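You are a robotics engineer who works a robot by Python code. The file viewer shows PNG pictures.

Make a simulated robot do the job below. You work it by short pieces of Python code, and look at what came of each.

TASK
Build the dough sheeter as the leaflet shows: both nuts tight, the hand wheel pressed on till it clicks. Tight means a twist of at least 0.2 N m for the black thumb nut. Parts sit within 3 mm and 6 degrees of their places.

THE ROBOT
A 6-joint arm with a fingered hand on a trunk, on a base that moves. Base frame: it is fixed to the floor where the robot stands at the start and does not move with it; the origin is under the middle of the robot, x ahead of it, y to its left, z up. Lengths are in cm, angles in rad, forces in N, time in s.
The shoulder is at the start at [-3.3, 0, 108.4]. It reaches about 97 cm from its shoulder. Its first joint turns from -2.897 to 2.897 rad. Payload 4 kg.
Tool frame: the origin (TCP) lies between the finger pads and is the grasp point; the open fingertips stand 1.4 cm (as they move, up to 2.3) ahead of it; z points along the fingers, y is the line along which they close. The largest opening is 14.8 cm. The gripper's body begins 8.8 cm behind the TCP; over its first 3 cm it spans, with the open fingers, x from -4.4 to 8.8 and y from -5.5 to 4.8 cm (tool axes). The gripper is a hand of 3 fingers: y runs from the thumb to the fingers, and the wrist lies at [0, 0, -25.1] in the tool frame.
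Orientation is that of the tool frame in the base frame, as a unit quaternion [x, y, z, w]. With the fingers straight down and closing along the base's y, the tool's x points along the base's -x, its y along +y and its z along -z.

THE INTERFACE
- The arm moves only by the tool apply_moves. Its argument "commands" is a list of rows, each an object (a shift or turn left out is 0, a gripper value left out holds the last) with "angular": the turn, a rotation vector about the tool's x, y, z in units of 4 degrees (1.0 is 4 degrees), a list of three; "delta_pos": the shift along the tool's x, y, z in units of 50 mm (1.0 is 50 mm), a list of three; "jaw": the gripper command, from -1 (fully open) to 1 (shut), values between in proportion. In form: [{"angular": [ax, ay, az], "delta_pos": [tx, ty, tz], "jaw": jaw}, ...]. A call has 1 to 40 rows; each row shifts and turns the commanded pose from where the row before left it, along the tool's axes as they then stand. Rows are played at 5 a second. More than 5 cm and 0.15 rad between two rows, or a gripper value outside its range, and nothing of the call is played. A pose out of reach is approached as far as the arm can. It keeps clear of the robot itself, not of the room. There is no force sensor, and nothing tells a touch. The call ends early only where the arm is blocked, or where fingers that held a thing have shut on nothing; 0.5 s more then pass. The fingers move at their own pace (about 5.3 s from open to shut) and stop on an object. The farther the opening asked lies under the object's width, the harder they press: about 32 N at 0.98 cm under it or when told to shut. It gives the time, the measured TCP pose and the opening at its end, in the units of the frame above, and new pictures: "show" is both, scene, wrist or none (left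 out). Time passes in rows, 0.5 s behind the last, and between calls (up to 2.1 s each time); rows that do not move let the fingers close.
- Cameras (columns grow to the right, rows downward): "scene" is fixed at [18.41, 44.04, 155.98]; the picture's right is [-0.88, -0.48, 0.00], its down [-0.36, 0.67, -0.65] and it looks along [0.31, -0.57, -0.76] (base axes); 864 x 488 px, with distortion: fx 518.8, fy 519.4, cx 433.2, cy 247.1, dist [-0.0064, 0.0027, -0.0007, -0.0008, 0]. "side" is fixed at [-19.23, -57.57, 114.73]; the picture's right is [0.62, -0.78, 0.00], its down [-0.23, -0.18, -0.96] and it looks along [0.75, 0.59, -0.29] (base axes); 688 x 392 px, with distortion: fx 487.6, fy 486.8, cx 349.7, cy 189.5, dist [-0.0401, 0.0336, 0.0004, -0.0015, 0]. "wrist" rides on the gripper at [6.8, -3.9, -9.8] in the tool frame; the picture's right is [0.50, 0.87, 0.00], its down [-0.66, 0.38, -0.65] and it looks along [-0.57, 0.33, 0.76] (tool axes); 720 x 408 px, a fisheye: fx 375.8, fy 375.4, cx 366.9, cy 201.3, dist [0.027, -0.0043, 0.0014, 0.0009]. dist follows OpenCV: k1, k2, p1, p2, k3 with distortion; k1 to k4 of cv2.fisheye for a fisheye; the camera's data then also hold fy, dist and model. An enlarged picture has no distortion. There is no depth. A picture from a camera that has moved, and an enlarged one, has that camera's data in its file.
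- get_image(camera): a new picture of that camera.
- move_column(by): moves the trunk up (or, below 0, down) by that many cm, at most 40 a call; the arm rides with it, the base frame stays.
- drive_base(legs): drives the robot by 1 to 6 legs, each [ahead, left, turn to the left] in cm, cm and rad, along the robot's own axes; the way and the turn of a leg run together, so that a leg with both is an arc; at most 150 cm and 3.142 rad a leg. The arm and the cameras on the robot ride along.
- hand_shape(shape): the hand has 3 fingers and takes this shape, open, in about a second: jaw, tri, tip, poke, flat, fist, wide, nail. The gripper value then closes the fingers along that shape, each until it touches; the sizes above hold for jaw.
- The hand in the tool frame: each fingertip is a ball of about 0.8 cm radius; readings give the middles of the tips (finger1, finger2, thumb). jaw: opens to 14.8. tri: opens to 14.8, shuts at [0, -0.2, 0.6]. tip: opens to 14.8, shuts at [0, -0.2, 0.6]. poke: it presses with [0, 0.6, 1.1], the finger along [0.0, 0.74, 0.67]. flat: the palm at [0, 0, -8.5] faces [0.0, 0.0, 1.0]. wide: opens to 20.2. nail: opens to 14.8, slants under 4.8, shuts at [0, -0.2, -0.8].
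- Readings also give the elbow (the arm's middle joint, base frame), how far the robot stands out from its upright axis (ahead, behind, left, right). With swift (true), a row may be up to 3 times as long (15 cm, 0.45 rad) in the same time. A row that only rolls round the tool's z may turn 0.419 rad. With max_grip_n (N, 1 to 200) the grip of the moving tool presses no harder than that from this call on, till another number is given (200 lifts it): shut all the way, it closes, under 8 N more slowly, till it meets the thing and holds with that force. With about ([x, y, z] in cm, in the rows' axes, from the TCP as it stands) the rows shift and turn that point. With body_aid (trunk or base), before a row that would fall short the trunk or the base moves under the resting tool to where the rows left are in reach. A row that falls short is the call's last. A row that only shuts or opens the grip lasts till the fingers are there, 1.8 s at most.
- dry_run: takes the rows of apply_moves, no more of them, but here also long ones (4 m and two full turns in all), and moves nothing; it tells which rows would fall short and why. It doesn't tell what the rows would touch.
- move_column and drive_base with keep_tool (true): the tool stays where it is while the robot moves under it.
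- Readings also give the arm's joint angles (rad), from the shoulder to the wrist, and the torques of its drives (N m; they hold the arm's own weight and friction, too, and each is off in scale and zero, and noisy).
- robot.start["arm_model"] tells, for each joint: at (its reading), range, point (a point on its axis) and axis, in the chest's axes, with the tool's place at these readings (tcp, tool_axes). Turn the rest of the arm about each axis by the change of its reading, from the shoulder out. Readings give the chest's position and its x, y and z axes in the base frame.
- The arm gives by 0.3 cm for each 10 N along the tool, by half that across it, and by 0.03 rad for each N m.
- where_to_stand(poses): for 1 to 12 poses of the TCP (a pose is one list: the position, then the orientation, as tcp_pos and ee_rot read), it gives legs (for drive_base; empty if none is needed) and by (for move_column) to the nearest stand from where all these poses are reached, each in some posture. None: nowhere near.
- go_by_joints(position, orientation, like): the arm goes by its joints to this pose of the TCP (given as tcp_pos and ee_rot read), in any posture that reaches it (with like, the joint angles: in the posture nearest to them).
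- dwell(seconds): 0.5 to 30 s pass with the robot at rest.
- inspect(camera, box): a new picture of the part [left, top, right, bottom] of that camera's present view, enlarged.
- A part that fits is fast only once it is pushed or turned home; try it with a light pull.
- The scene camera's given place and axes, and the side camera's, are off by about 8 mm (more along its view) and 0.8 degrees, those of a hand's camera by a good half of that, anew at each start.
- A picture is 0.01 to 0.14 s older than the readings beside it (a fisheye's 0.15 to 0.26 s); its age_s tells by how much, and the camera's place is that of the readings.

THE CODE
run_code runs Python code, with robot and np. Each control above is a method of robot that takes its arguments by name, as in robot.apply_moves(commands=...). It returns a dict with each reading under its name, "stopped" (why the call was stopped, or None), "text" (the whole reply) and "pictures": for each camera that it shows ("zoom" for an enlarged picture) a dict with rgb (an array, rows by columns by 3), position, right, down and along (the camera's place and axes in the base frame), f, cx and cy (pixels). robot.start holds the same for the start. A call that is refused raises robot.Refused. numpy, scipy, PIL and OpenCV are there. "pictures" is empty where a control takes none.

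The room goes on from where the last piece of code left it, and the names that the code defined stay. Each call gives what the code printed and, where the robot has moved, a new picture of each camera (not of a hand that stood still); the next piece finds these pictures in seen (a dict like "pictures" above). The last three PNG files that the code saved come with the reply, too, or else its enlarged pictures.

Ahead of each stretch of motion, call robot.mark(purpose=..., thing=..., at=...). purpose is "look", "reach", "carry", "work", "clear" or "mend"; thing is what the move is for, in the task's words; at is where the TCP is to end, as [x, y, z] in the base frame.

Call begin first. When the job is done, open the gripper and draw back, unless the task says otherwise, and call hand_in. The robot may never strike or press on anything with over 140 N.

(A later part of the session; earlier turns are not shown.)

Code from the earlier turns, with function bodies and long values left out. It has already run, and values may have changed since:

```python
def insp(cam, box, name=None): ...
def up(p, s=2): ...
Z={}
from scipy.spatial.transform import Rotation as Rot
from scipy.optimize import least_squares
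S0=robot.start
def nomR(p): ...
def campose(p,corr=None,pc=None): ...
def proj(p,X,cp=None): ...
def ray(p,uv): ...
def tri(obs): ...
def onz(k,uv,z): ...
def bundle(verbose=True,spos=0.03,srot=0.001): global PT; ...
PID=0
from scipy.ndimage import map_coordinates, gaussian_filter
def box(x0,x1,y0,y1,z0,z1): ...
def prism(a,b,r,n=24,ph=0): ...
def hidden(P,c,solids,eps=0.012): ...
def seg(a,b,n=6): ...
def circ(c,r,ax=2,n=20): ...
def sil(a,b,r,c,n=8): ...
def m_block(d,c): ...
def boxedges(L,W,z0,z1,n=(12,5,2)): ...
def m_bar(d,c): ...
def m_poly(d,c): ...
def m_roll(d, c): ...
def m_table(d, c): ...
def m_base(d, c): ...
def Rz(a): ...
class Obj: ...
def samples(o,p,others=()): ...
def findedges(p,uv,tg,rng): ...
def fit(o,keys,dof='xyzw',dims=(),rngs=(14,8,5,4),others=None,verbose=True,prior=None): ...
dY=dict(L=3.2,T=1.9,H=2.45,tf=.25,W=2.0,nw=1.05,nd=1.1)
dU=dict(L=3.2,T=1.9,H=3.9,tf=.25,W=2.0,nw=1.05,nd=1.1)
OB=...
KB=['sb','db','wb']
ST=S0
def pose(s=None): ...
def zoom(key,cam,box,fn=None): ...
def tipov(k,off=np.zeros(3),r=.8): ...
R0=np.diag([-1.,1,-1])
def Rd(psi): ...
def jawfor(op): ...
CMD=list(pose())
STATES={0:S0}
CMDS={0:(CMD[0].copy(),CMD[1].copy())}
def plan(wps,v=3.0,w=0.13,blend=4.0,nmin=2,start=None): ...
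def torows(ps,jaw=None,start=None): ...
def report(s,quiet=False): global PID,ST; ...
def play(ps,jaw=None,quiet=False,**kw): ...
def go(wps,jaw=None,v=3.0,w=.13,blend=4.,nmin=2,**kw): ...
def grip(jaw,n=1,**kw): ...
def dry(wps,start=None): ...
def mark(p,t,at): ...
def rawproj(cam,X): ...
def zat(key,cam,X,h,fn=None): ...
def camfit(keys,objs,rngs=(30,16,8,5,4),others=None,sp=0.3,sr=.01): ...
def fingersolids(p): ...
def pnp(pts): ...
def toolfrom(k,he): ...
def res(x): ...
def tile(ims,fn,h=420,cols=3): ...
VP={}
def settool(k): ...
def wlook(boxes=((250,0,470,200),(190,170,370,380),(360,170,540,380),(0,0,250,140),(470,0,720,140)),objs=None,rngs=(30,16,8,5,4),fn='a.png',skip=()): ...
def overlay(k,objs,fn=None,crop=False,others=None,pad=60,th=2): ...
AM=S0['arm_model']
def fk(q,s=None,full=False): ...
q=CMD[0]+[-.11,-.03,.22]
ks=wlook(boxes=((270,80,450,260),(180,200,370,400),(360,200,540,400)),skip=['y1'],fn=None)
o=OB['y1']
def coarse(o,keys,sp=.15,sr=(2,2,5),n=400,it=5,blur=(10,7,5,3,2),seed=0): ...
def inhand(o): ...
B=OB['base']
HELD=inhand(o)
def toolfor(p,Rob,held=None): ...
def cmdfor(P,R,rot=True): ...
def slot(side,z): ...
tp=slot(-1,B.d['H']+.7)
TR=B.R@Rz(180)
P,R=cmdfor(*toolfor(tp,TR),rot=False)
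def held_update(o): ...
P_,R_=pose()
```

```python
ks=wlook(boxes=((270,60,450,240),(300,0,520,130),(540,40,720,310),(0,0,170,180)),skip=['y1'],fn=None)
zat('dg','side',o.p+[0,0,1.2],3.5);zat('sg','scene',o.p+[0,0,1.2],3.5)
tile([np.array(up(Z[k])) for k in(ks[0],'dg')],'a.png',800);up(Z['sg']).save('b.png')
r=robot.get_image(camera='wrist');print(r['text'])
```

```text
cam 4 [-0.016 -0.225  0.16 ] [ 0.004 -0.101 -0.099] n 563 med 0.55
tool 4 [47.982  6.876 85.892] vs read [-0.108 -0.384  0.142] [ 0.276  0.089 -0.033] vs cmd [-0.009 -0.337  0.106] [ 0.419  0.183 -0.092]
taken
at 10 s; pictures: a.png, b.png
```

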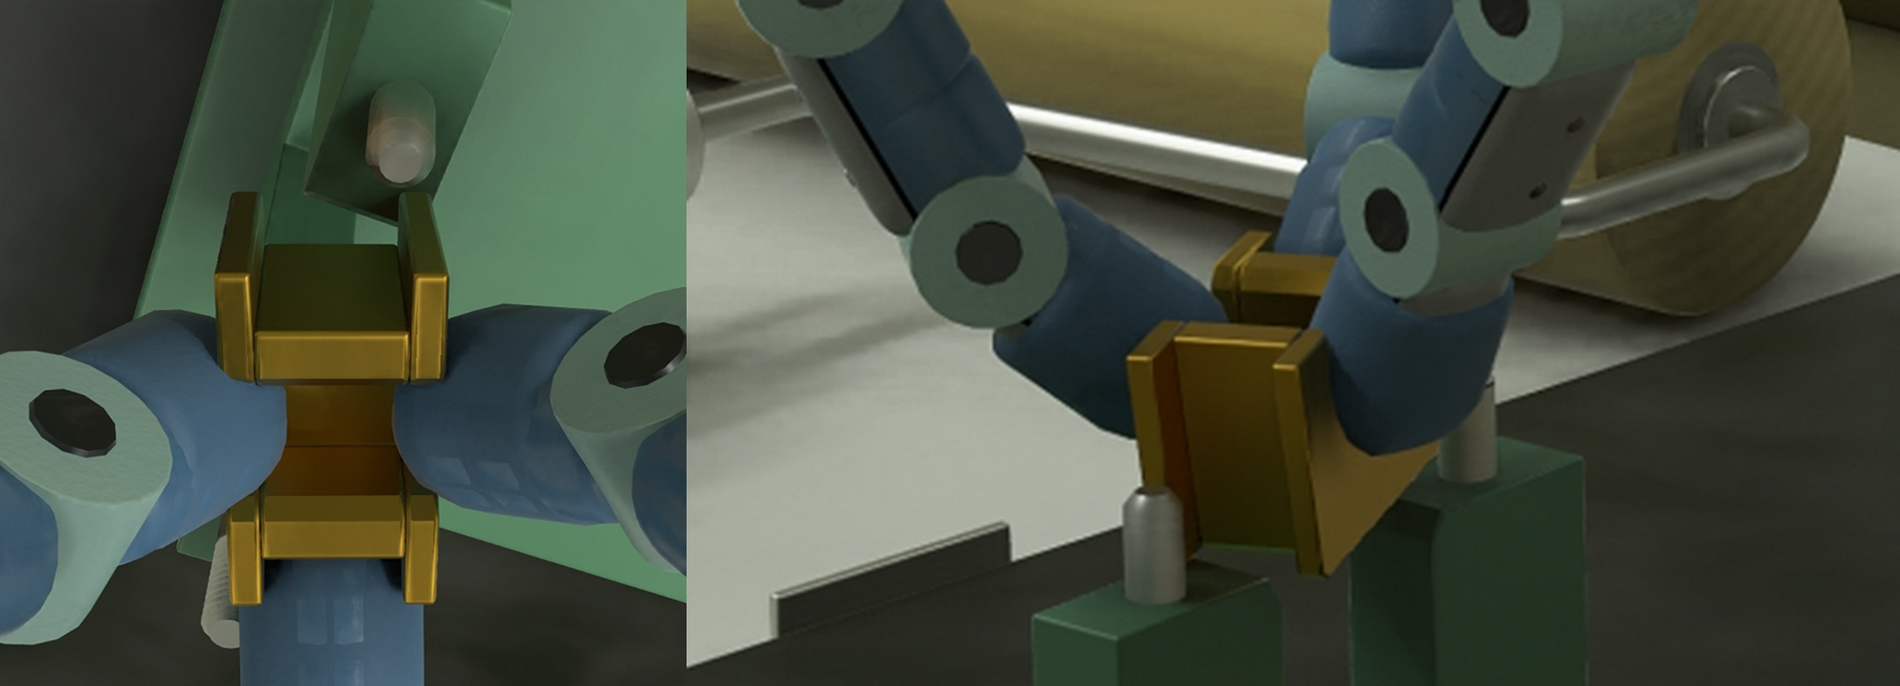

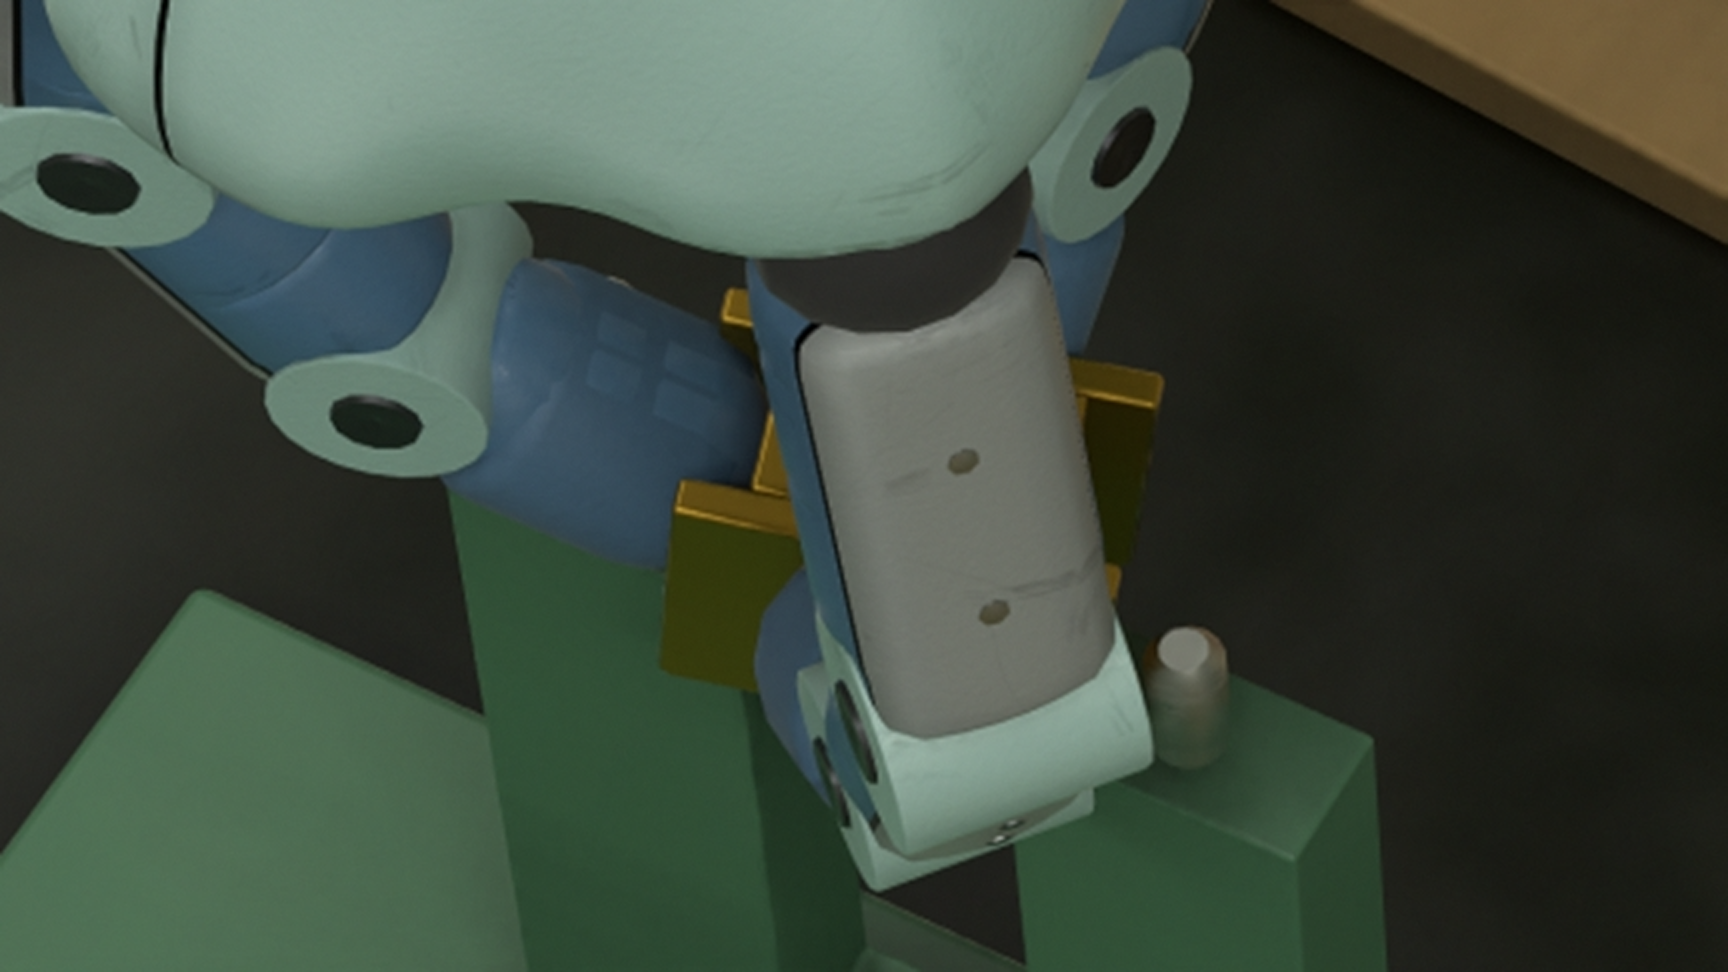

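```python
Pv,Rv=VP[PID];o.R=Rz(-30)@Rv@R0.T@Rz(180);o.p=Pv+Rv@[.55,-.35,2.0]
coarse(o,[ks[0],'dg','sg'],sp=.2,sr=(4,4,3));print(o)
fit(o,[ks[0],'dg','sg'],'xyzuvw',rngs=(10,6,4));HELD=inhand(o)
tile([overlay(k,[o],crop=True,pad=200) for k in(ks[0],'dg','sg')],'a.png',630)
tile([tipov(k) for k in(ks[0],'dg')],'b.png',700)
```

```text
p [47.139  6.491 84.103] yaw,pitch,roll [140.851 -12.92   -6.653]
p [47.132  6.502 84.121] yaw,pitch,roll [140.842 -13.343  -7.322] {} n 175 med 0.59
in hand [ 0.804 -0.422  1.782] [149.436 -14.917  -9.022] tips in obj [[1.19, -0.95, 0.89], [-0.77, -1.88, 1.41], [-0.94, 0.27, 1.56]]
at 10 s; pictures: a.png, b.png
```

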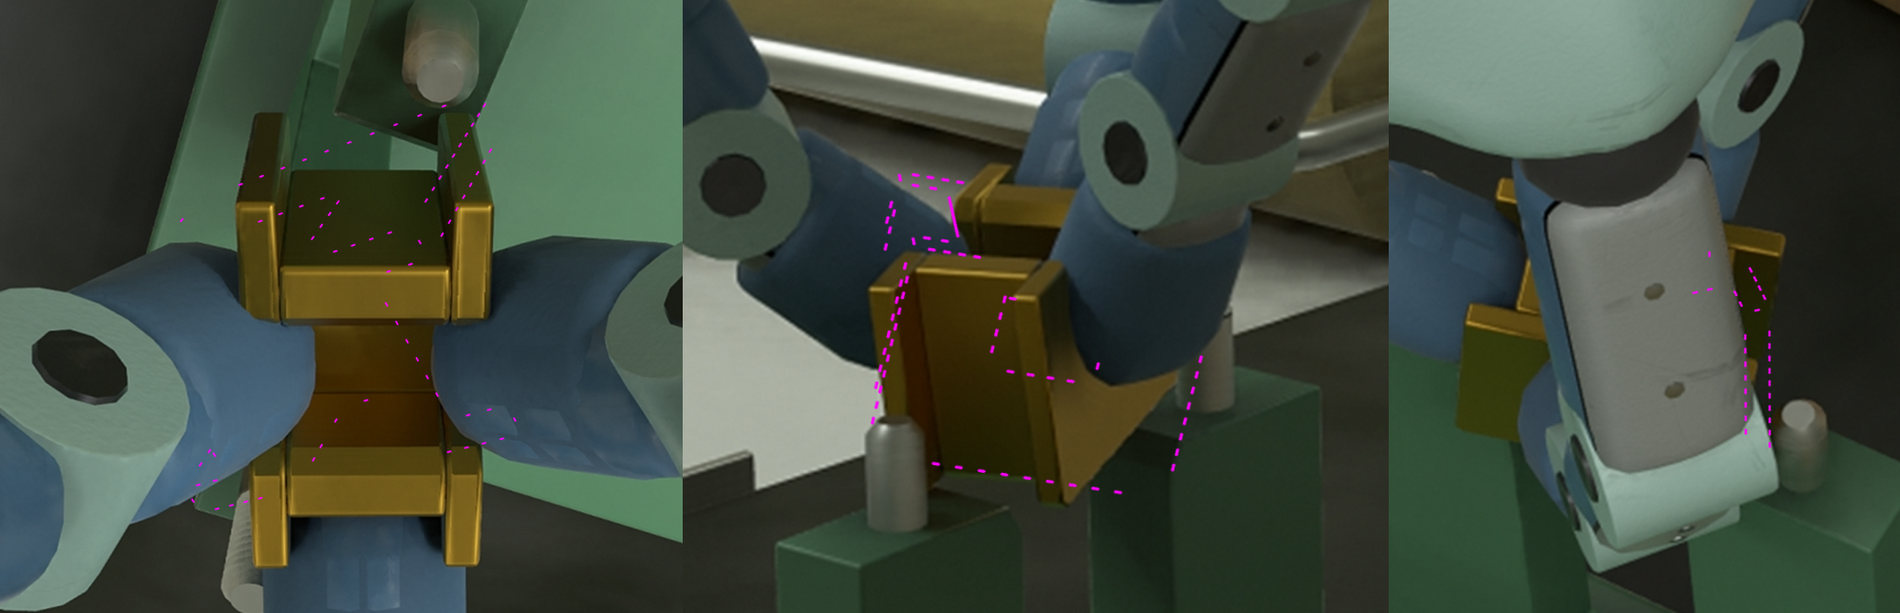

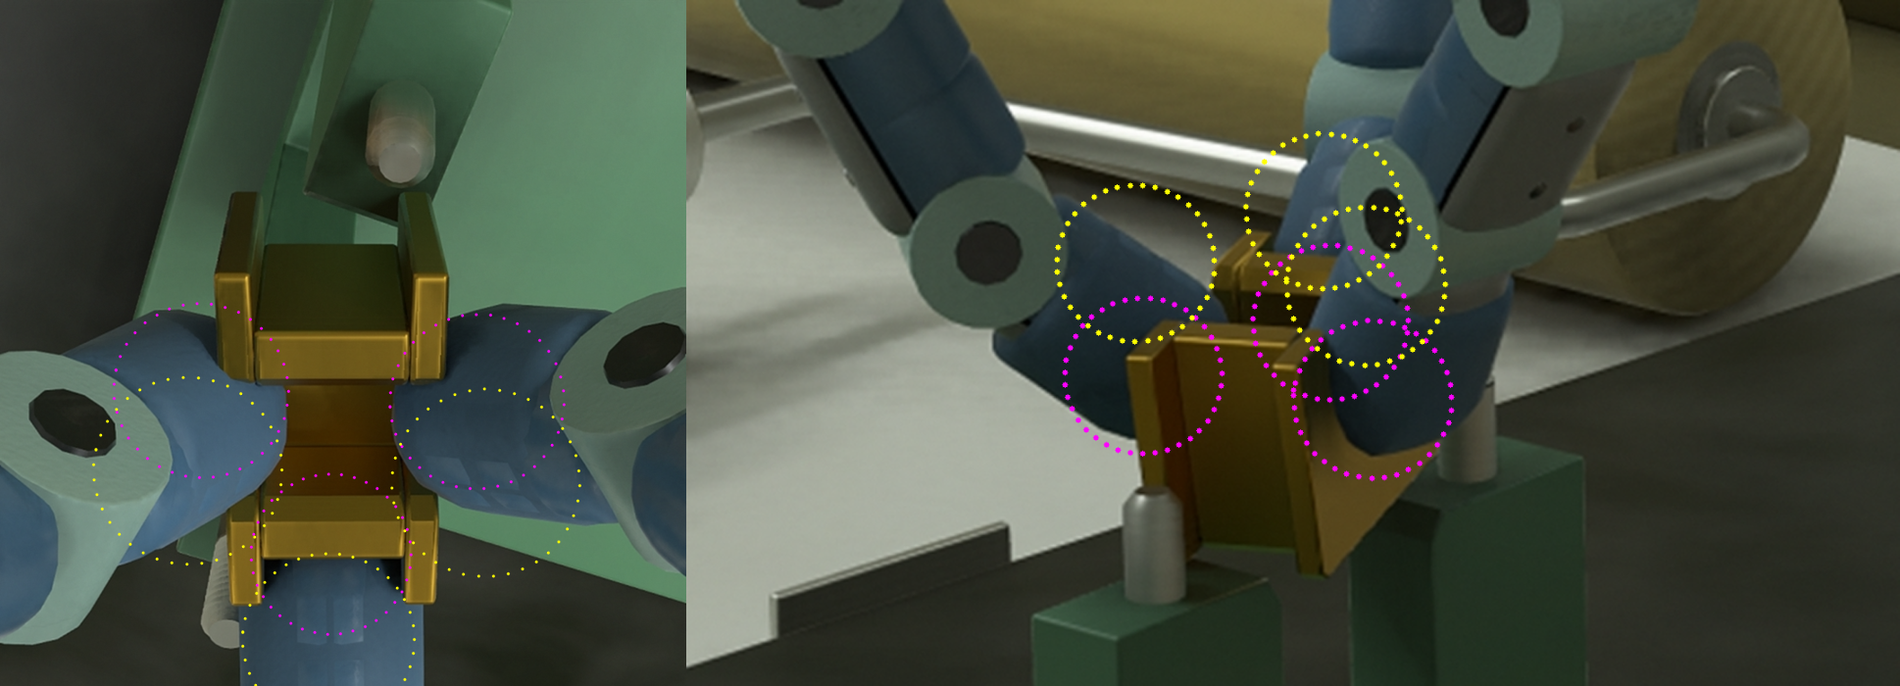

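```python
def ptfit(o,pts):
    def res(x): return np.concatenate([proj(Z[k],o.p+x[:3]+Rot.from_rotvec(x[3:]).as_matrix()@o.R@X)-uv for k,X,uv in pts]+[x*1])
    s=least_squares(res,np.zeros(6),loss='soft_l1',f_scale=5);o.p=o.p+s.x[:3];o.R=Rot.from_rotvec(s.x[3:]).as_matrix()@o.R;print(o,s.fun[:-6].round(0))
o.R=Rz(30)@Rv@R0.T@Rz(180);a=1440/686;b=778/686;L,T,H=1.57,.925,2.34
ptfit(o,[(ks[0],X,np.array(uv)*a) for X,uv in(([L,T,H],(216,274)),([L,-T,H],(447,277)),([-L,T,H],(231,603)),([-L,-T,H],(437,603)),([L,T,0],(232,193)),([L,-T,0],(428,194)))]+
 [('dg',X,(np.array(uv)-[686,0])*b) for X,uv in(([L,T,H],(1296,368)),([L,-T,H],(1127,357)),([L,T,0],(1326,575)))])
fit(o,[ks[0],'dg','sg'],'xyzuvw',rngs=(10,6,4));HELD=inhand(o)
tile([overlay(k,[o],crop=True,pad=200) for k in(ks[0],'dg','sg')],'a.png',630)
```

```text
p [47.688  6.497 84.079] yaw,pitch,roll [-158.762    9.822    3.569] [ 0.  2.  0. -3.  2.  3. -8.  1.  4. -2.  1. -2.  0. -1. -1.  3.  5. -1.]
p [47.597  6.459 84.018] yaw,pitch,roll [-159.029    7.656    3.291] {} n 212 med 0.92
in hand [ 0.338 -0.394  1.888] [-151.157    8.288    1.08 ] tips in obj [[-0.02, -1.34, 1.45], [-1.79, 0.0, 1.29], [0.01, 1.2, 1.3]]
at 10 s; pictures: a.png
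```

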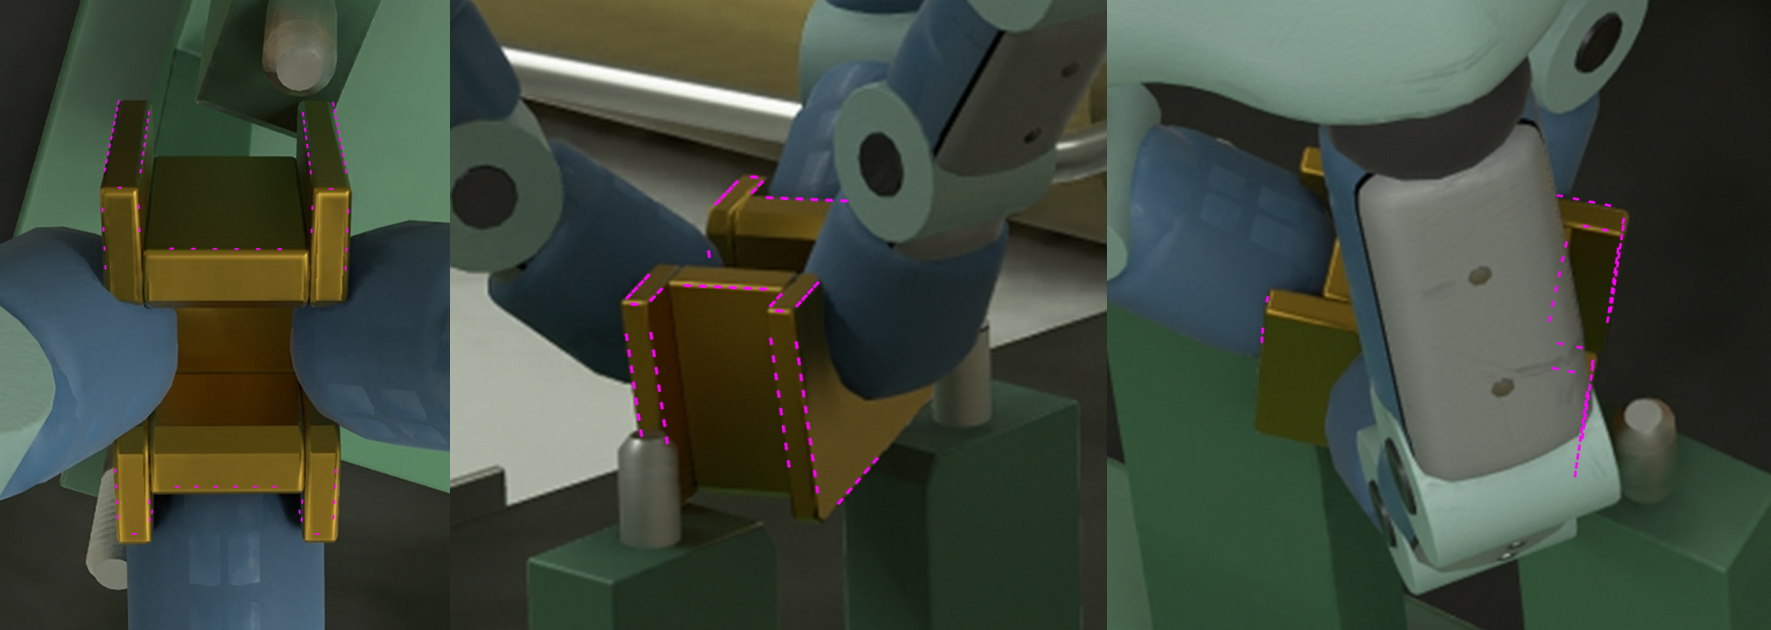

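```python
tp=B.w([0,.6,.55]);P,R=cmdfor(*toolfor(tp,TR),rot=False)
mark('mend','brass bearing block',P)
go([(CMD[0]+[0,.3,2.2],None),(np.r_[P[:2],CMD[0][2]+2.2],R),(P,R)],v=2.5,blend=3)
P_,R_=pose();o.p=P_+[-.1,-.35,.14]+R_@HELD[0];o.R=R_@HELD[1]
ks=wlook(boxes=((270,60,450,240),(250,0,520,130),(480,0,720,200),(0,0,250,180)),skip=['y1'],fn=None)
zat('dg','side',o.p+[0,0,1.2],3.5);zat('sg','scene',o.p+[0,0,1.2],3.5)
# silhouette-only fit on chroma
def chroma(p):
    if '_c' not in p:
        a=gaussian_filter(p['rgb'].astype(np.float32),(.7,.7,0))+6;p['_c']=a/a.sum(2,keepdims=True)*500
    return p['_c']
def silsamples(o,p,others):
    vis,uv,tg=samples(o,p,others);pos,_=campose(p);c=(pos-o.p)@o.R;E,S=o.m(o.d,c);d=E[:,:3]-c;d/=np.linalg.norm(d,axis=1)[:,None];n=np.cross(d,E[:,3:]);n/=np.linalg.norm(n,axis=1)[:,None]+1e-9
    h=[hidden(E[:,:3]+g*.03*n+(E[:,:3]+g*.03*n-c),c,S,0) for g in(1,-1)]
    return vis&(h[0]!=h[1]),uv,tg
def fit(o,keys,dof='xyzw',dims=(),rngs=(14,8,5,4),others=None,verbose=True,silh=False):
    others=list(OB.values()) if others is None else others
    ix=['xyzuvw'.index(c) for c in dof]
    for rng in rngs:
        M=[]
        for k in keys:
            p=Z[k];vis,uv,tg=(silsamples if silh else samples)(o,p,others)
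            if vis.sum()==0: continue
            q,n,w=findedges({'_g':chroma(p)} if silh==1 else p,uv[vis],tg[vis],rng);M.append((p,campose(p),vis,q,n,w))
        def st(x):
            e=np.zeros(6);e[ix]=x[:len(ix)];d=dict(o.d)
            for j,k in enumerate(dims): d[k]+=x[len(ix)+j]
            return o.p+e[:3],Rot.from_rotvec(e[3:]).as_matrix()@o.R,d
        def res(x):
            P,R,d=st(x);r=[]
            for p,cp,vis,q,n,w in M:
                E,_=o.m(d,(cp[0]-P)@R);r.append(((proj(p,E[vis,:3]@R.T+P,cp)-q)*n).sum(1)*w)
            return np.concatenate(r+[x*2])
        s=least_squares(res,np.zeros(len(ix)+len(dims)),loss='cauchy',f_scale=max(1.5,rng/4),x_scale=0.05,max_nfev=25)
        o.p,o.R,d=st(s.x);o.d.update(d)
    sd=np.sqrt(np.diag(np.linalg.inv(s.jac.T@s.jac)))*3
    if verbose: print(o,{k:round(float(o.d[k]),3) for k in dims},'n',len(s.fun),'med',round(float(np.median(abs(s.fun[s.fun!=0]))),2),'sd',sd[:len(ix)])
def m_block(d,c):
    L,T,H,tf,W,nw,nd=[d[k] for k in 'L T H tf W nw nd'.split()];ch=.2;E=[];S=[]
    for sy in(1,-1):
        y=sy*T/2; yi=sy*(T/2-tf)
        E+=[seg([-L/2,y,0],[L/2,y,0],14),seg([-nw/2,y,H-nd],[nw/2,y,H-nd],4)]
        for sx in(1,-1):
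            E+=[seg([sx*L/2,y,0],[sx*L/2,y,H],10),seg([sx*L/2,yi,0.3],[sx*L/2,yi,H],10),seg([sx*L/2,y,H],[sx*(nw/2+ch),y,H],5),
                seg([sx*nw/2,y,H-ch],[sx*nw/2,y,H-nd],4),seg([sx*L/2,y-sy*.04,H],[sx*L/2,yi+sy*.04,H],3),seg([sx*L/2,yi,H],[sx*W/2,yi,H],3),seg([sx*L/2,y-sy*.04,0],[sx*L/2,yi+sy*.12,0],2)]
            S+=[box(sx*nw/2,sx*L/2,y,yi,0,H)]
    for sx in(1,-1):
        E+=[seg([sx*W/2,-T/2+tf,z],[sx*W/2,T/2-tf,z],8) for z in(0,H)]
        S+=[box(sx*nw/2,sx*W/2,-T/2,T/2,0,H)]
    S+=[box(-W/2,W/2,-T/2,T/2,0,H-nd)]
    return np.vstack(E),S
for n in('y1','y2','u1','u2'): OB[n].m=m_block
held_update(o);KK=[ks[0],'dg','sg'];coarse(o,KK,sp=.1,sr=(3,3,2));print(o)
fit(o,KK,'xyzuvw',rngs=(16,10,6),silh=1);HELD=inhand(o)
tile([overlay(k,[o],crop=True,pad=200) for k in KK],'a.png',630)
```

```text
#5 t=13.0 stop=None P=[48.41 15.57 77.59] err=[ 0.237  0.189 -0.138] rerr(deg)=[ 0.208 -0.068 -0.026] open=1.59
   tips [[1.16, 0.71, 0.48], [-1.04, 0.39, 0.35], [-0.05, -1.52, 0.58]] q [-0.265, 0.796, 0.0, 1.511, 0.014, 0.81, -0.841] tau [-0.96, -22.75, -0.02, -4.98, 0.16, 0.21, -0.06] chest [-6.29, 0.03, 108.82]
cam 5 [ 0.074 -0.216  0.54 ] [-0.321  0.292  0.018] n 210 med 0.51
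tool 5 [48.185 15.08  78.047] vs read [-0.225 -0.49   0.457] [-0.061  0.323 -0.011] vs cmd [ 0.013 -0.301  0.32 ] [ 0.147  0.254 -0.038]
p [47.611 14.904 75.938] yaw,pitch,roll [-178.415    3.282    0.208]
p [47.589 14.91  75.95 ] yaw,pitch,roll [-176.756    1.74    -0.227] {} n 180 med 1.38 sd [0.008 0.014 0.011 0.008 0.007 0.005]
in hand [ 0.152 -0.311  2.16 ] [-149.43    10.238    1.263] tips in obj [[0.04, -1.35, 1.75], [-1.68, 0.04, 1.54], [0.15, 1.18, 1.61]]
at 13 s; pictures: scene, wrist, side, a.png
```

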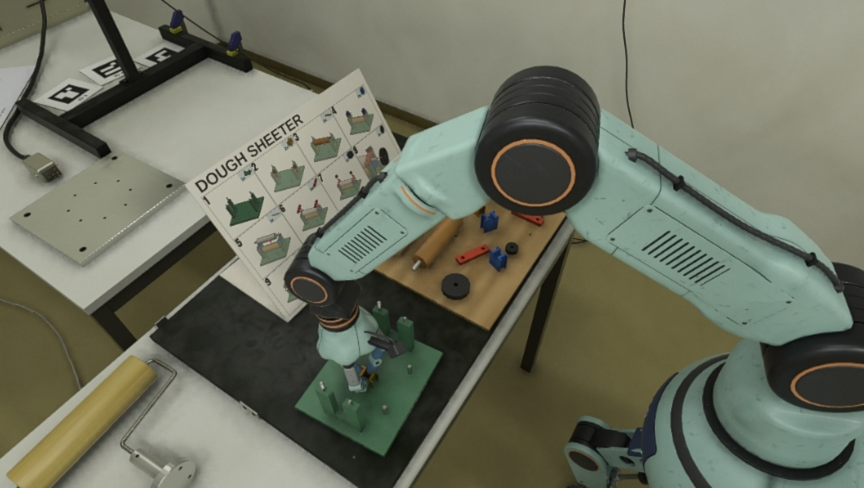

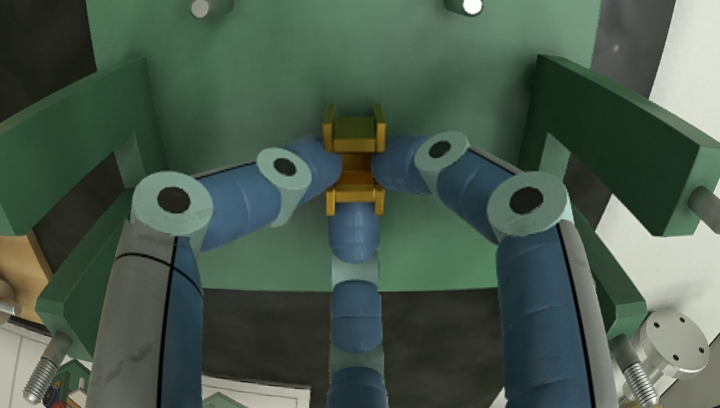

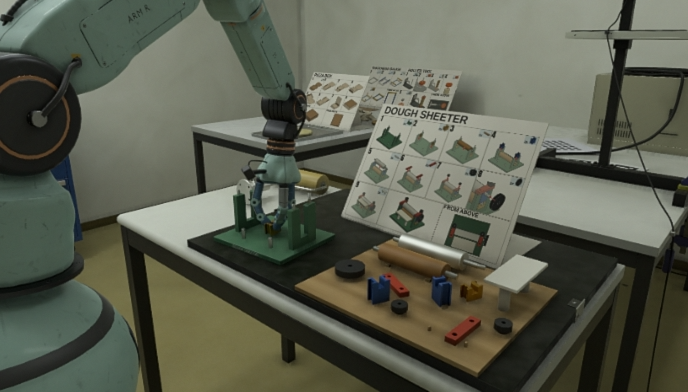

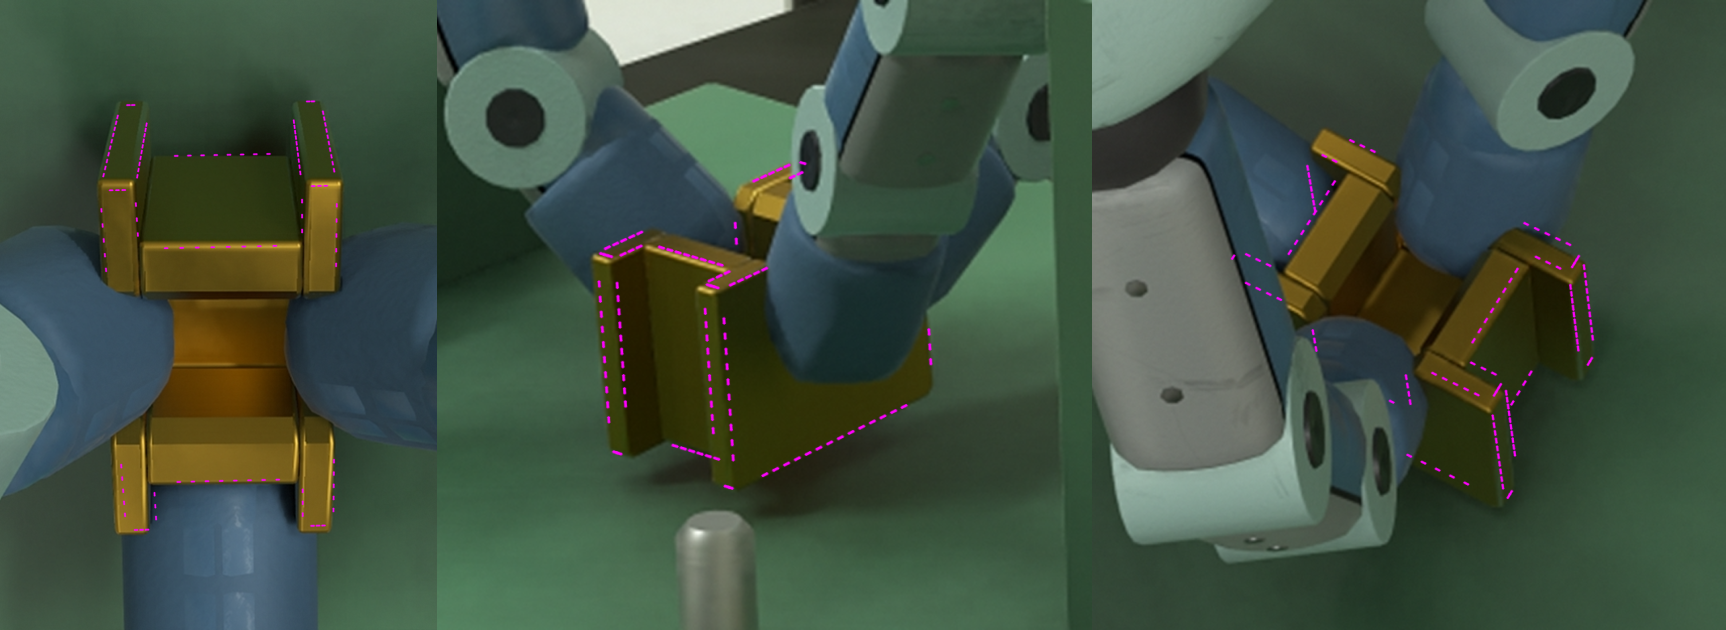

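```python
import copy
zoom('sb2','scene',[285,290,455,460]);zoom('db2','side',[205,170,345,275])
B2=copy.deepcopy(B);fit(B2,['sb2','db2'],others=[]);B2=copy.deepcopy(B);fit(B2,['sb','db'],others=[]);print(B)
o2=copy.deepcopy(o);fit(o2,['dg','sg'],'xyzuvw',rngs=(16,10,6),silh=1,others=[B])
o2=copy.deepcopy(o);fit(o2,KK[:1],'xyzuvw',rngs=(16,10,6),silh=1,others=[B])
zoom('w5_4','wrist',[0,200,200,408]);zoom('w5_5','wrist',[540,170,720,408]);zoom('w5_6','wrist',[160,0,300,100]);settool('w5_4')
tile([overlay(k,[B]) for k in ks[1:]+['w5_4','w5_5','w5_6']],'a.png',630)
```

```text
p [47.421 14.284 75.488] yaw,pitch,roll [1.618 0.    0.   ] {} n 588 med 0.48 sd [0.008 0.008 0.012 0.001]
p [47.42  14.284 75.493] yaw,pitch,roll [1.622 0.    0.   ] {} n 642 med 0.49 sd [0.007 0.007 0.011 0.001]
p [47.432 14.275 75.482] yaw,pitch,roll [1.623 0.    0.   ]
p [47.6   14.95  75.916] yaw,pitch,roll [-178.313    3.274   -0.539] {} n 112 med 0.54 sd [0.01  0.012 0.008 0.008 0.006 0.005]
p [47.5   14.901 76.22 ] yaw,pitch,roll [-178.015    3.34    -0.404] {} n 82 med 1.12 sd [0.014 0.014 0.039 0.008 0.01  0.004]
tool 5 [48.185 15.08  78.047] vs read [-0.225 -0.49   0.457] [-0.061  0.323 -0.011] vs cmd [ 0.013 -0.301  0.32 ] [ 0.147  0.254 -0.038]
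at 13 s; pictures: a.png
```

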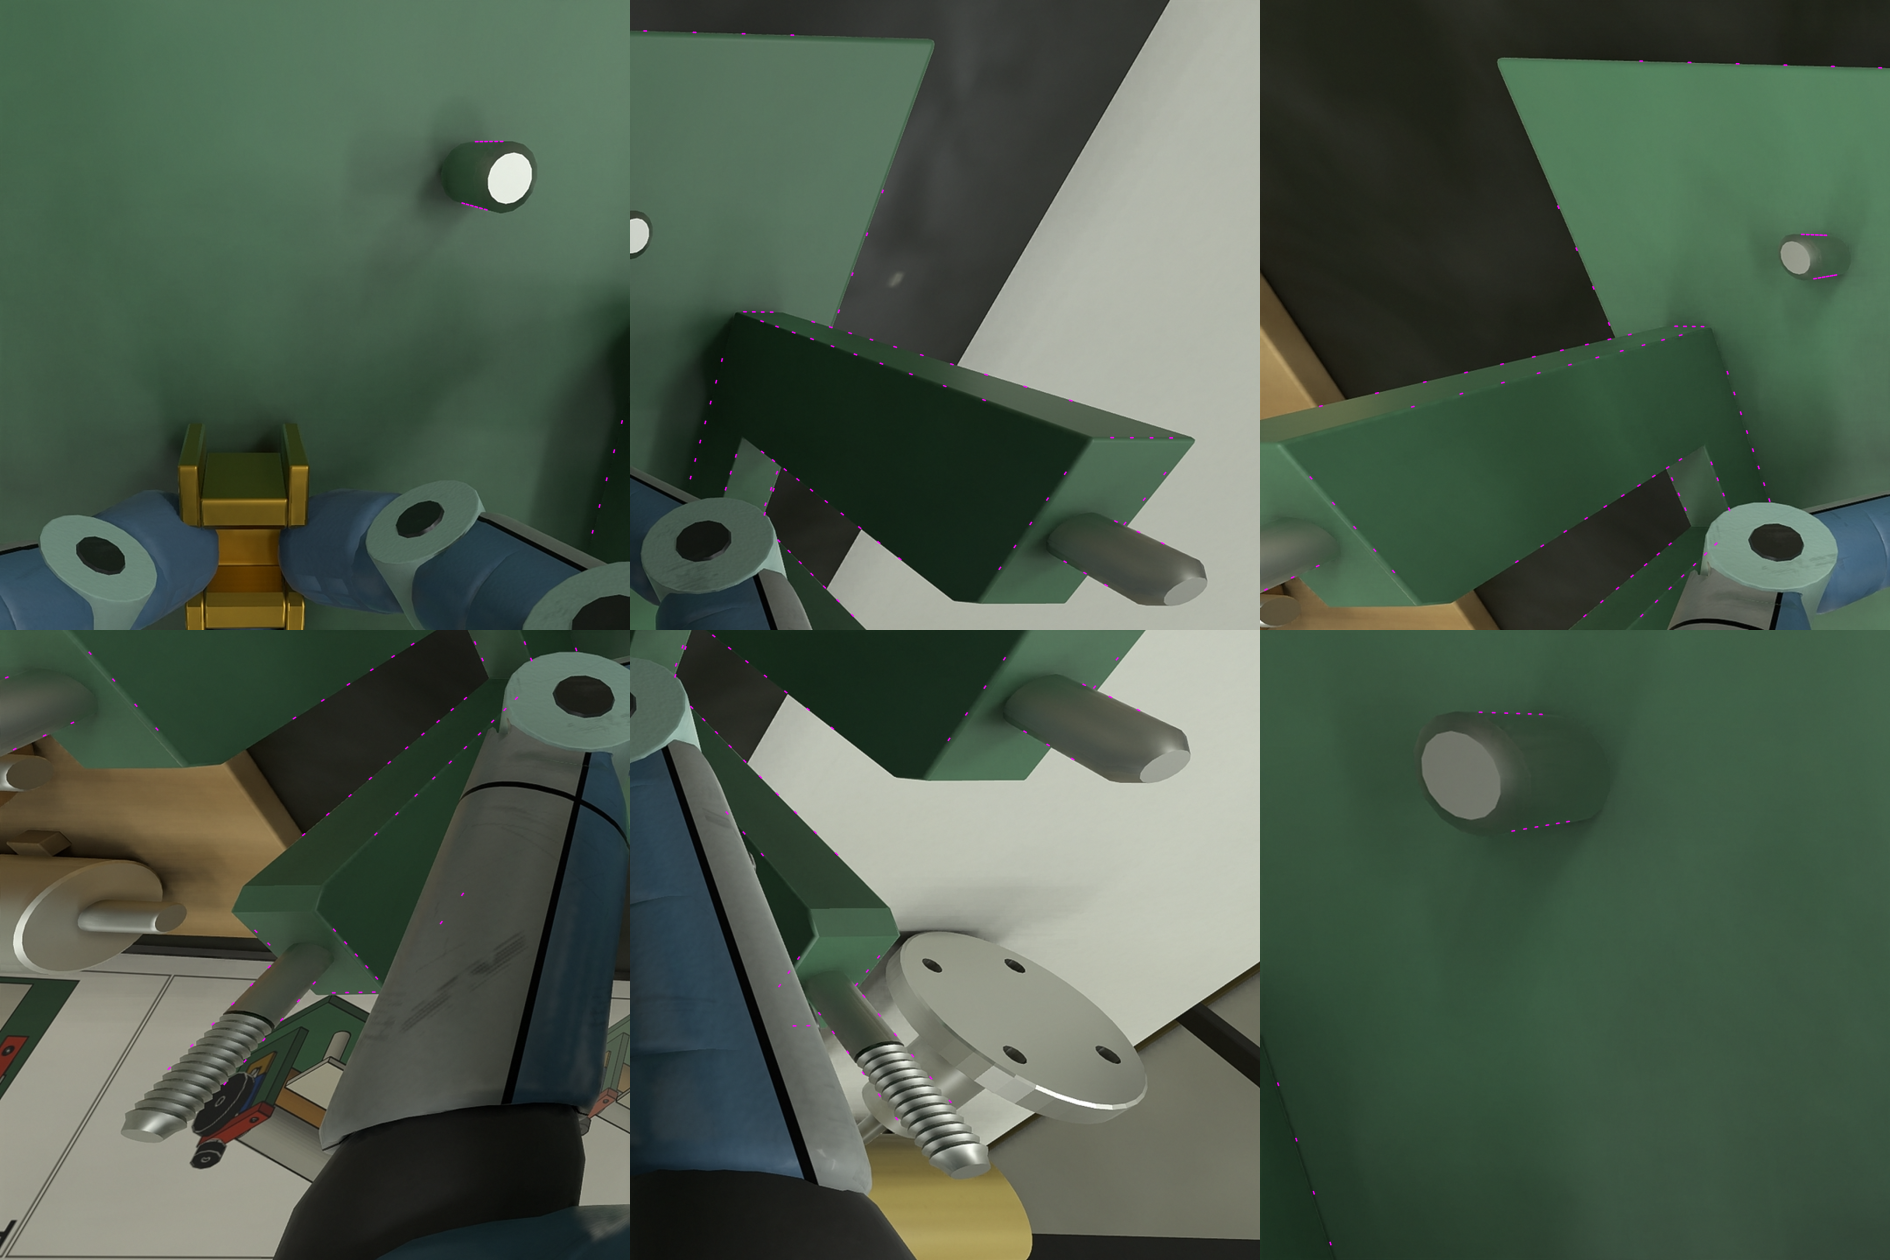

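```python
W5=ks[1:]+['w5_4','w5_5','w5_6']
for it in range(2):
    camfit(W5,[B,OB['steel']],rngs=(8,5));fit(B,W5+KB+['w4_0','w4_1','w4_2'],dims=['D','t','Wo','Ws','H','h0','s','x0','x1','Y'],rngs=(6,5),others=[])
settool(W5[0]);fit(o,KK,'xyzuvw',dims=['L','T','H','tf','W'],rngs=(16,10,6),silh=1);HELD=inhand(o)
tp=np.r_[o.p[:2],B.p[2]+.02];P,R=cmdfor(*toolfor(tp,TR))
go([(P,R)],v=1,nmin=3)
grip(jawfor(4.7),max_grip_n=15)
o.p=tp;o.R=TR
zat('dg','side',o.p+[0,0,1.2],3.5);zat('sg','scene',o.p+[0,0,1.2],3.5);fit(o,['dg','sg'],'xyzuvw',rngs=(20,10,6),silh=1)
tile([overlay(k,[o],crop=True,pad=200) for k in ['dg','sg']],'a.png',630)
```

```text
cam 5 [ 0.07  -0.231  0.537] [-0.273  0.275  0.039] n 398 med 0.65
p [47.432 14.275 75.484] yaw,pitch,roll [1.623 0.    0.   ] {'D': 15.905, 't': 1.16, 'Wo': 7.135, 'Ws': 2.304, 'H': 8.259, 'h0': 1.909, 's': 4.77, 'x0': -8.425, 'x1': 8.416, 'Y': 19.862} n 1619 med 0.51 sd [0.002 0.003 0.011 0.   ]
cam 5 [ 0.072 -0.234  0.534] [-0.275  0.286  0.044] n 399 med 0.57
p [47.431 14.274 75.486] yaw,pitch,roll [1.621 0.    0.   ] {'D': 15.904, 't': 1.166, 'Wo': 7.135, 'Ws': 2.307, 'H': 8.259, 'h0': 1.907, 's': 4.768, 'x0': -8.426, 'x1': 8.415, 'Y': 19.862} n 1620 med 0.5 sd [0.002 0.003 0.011 0.   ]
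tool 5 [48.183 15.073 78.042] vs read [-0.227 -0.497  0.452] [-0.015  0.317  0.015] vs cmd [ 0.011 -0.308  0.314] [ 0.193  0.249 -0.012]
p [47.581 14.918 75.95 ] yaw,pitch,roll [-177.66     0.845   -0.917] {'L': 3.176, 'T': 1.901, 'H': 2.361, 'tf': 0.257, 'W': 2.164} n 182 med 1.06 sd [0.017 0.012 0.015 0.006 0.011 0.003]
in hand [ 0.165 -0.302  2.155] [-150.395    9.359    0.475] tips in obj [[0.09, -1.36, 1.72], [-1.66, 0.01, 1.56], [0.15, 1.18, 1.61]]
#6 t=13.8 stop=None P=[48.41 15.41 77.15] err=[ 0.206  0.002 -0.122] rerr(deg)=[ 0.144 -0.052  0.302] open=1.53
   tips [[1.16, 0.71, 0.48], [-1.04, 0.39, 0.35], [-0.05, -1.52, 0.58]] q [-0.269, 0.812, 0.0, 1.492, 0.002, 0.833, -0.82] tau [-0.88, -19.81, -0.12, -4.32, 0.03, 0.13, -0.06] chest [-6.32, 0.02, 108.82]
#7 t=14.9 stop=None P=[48.4  15.49 77.03] err=[ 0.196  0.082 -0.242] rerr(deg)=[0.052 0.084 0.198] open=5.0
   tips [[2.83, 1.52, 0.46], [-2.66, 1.57, 0.6], [0.05, -3.23, 0.57]] q [-0.269, 0.813, 0.0, 1.494, 0.0, 0.829, -0.82] tau [-1.47, -22.42, 0.11, -5.11, 0.09, 0.15, -0.07] chest [-6.3, 0.02, 108.81]
p [47.519 14.845 75.516] yaw,pitch,roll [-179.515    0.011    1.257] {} n 112 med 0.31 sd [0.024 0.007 0.008 0.006 0.007 0.005]
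at 15 s; pictures: scene, wrist, side, a.png
```

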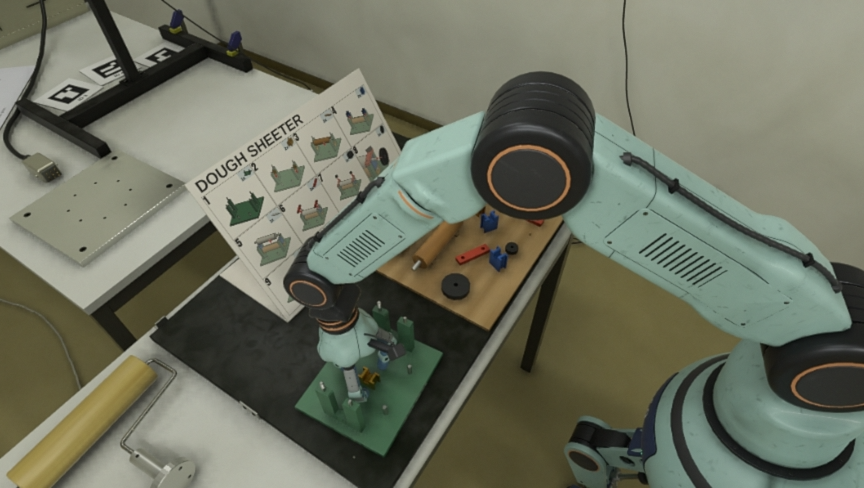

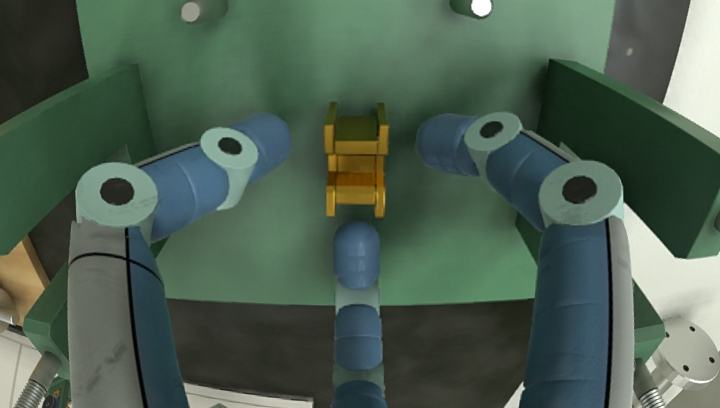

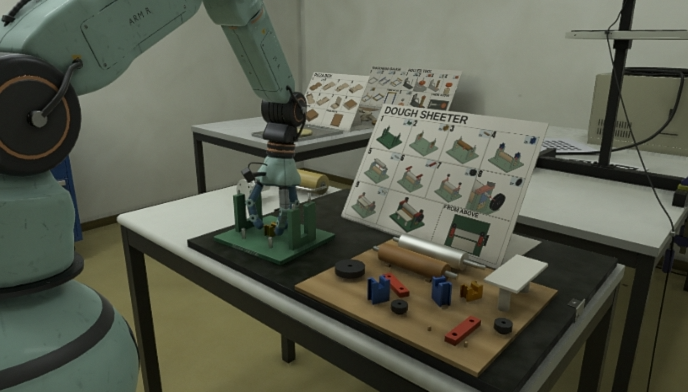

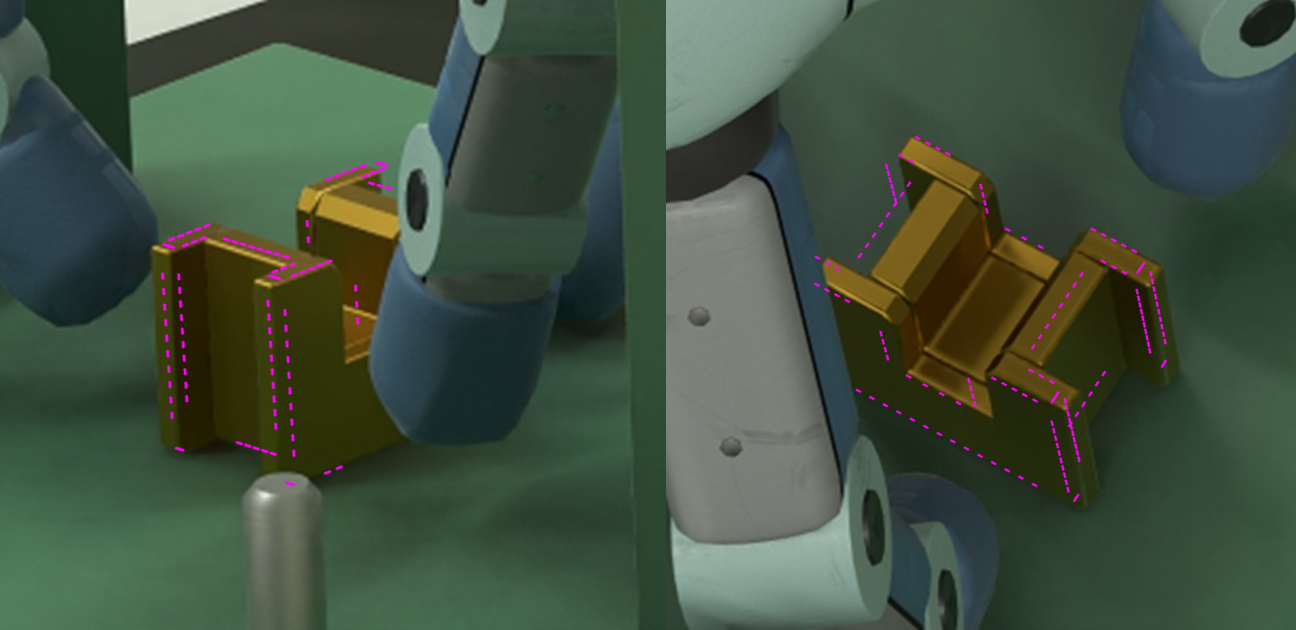

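```python
dY.update(L=3.165,T=1.875,H=2.365,tf=.29,W=2.175);dU.update(L=3.165,T=1.875,H=3.855,tf=.29,W=2.175)
BX=((270,60,450,240),(400,0,560,100),(480,0,720,200),(0,0,250,180),(0,200,200,408),(540,170,720,408))
ks=wlook(boxes=BX,skip=['y1'],fn=None);KK=[ks[0],'dg','sg']
o.p[0]-=.25;coarse(o,KK,sp=.08,sr=(.1,.1,1));o.R=Rz(o.eul()[0]);print(o)
fit(o,['dg','sg'],'xyzw',rngs=(10,6),silh=1);fit(o,KK,'xyzw',rngs=(10,6),silh=1)
tile([overlay(k,[o],crop=True,pad=200) for k in KK],'a.png',630)
R=Rd(o.eul()[0]%360-180);G=o.p+R@[0,.68,0]+[0,0,2.25];print(G)
P,_=cmdfor(G,R);Rc=Rot.from_rotvec(np.radians([-.2,-.1,.25])).as_matrix()@R
mark('mend','brass bearing block',G)
go([(P,Rc)],v=1,w=.13)
ks=wlook(boxes=BX,fn='b.png');inhand(o);
```

```text
cam 7 [-0.003 -0.263  0.152] [-0.011 -0.002 -0.093] n 320 med 0.53
tool 7 [48.17  15.012 77.199] vs read [-0.23  -0.478  0.169] [ 0.358 -0.124  0.027] vs cmd [-0.034 -0.396 -0.073] [ 0.41  -0.041  0.225]
p [47.34  14.83  75.502] yaw,pitch,roll [-179.744    0.       0.   ]
p [47.346 14.869 75.511] yaw,pitch,roll [-179.766    0.       0.   ] {} n 112 med 0.77 sd [0.006 0.005 0.008 0.005]
p [47.354 14.858 75.505] yaw,pitch,roll [-179.602    0.       0.   ] {} n 198 med 1.2 sd [0.006 0.003 0.01  0.002]
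[47.349 15.538 77.755]
#8 t=16.6 stop=None P=[47.43 15.96 77.71] err=[ 0.046  0.026 -0.119] rerr(deg)=[-0.029  0.099 -0.075] open=4.85
   tips [[2.67, 1.6, 0.59], [-2.66, 1.57, 0.6], [0.05, -3.23, 0.57]] q [-0.304, 0.719, 0.0, 1.688, -0.093, 0.585, -1.206] tau [-0.92, -21.27, -0.14, -4.5, -0.01, 0.05, 0.0] chest [-6.31, 0.02, 108.81]
cam 8 [ 0.057 -0.045  0.131] [-0.272  0.329 -2.272] n 341 med 0.51
tool 8 [47.493 15.5   77.755] vs read [ 0.063 -0.46   0.045] [-0.014  0.506 -2.105] vs cmd [ 0.109 -0.434 -0.074] [-0.042  0.606 -2.18 ]
in hand [ 0.101 -0.635  2.254] [-178.072    0.515   -0.231] tips in obj [[2.48, -2.33, 1.68], [-2.85, -2.12, 1.62], [0.02, 2.59, 1.69]]
at 17 s; pictures: scene, wrist, side, a.png, b.png
```

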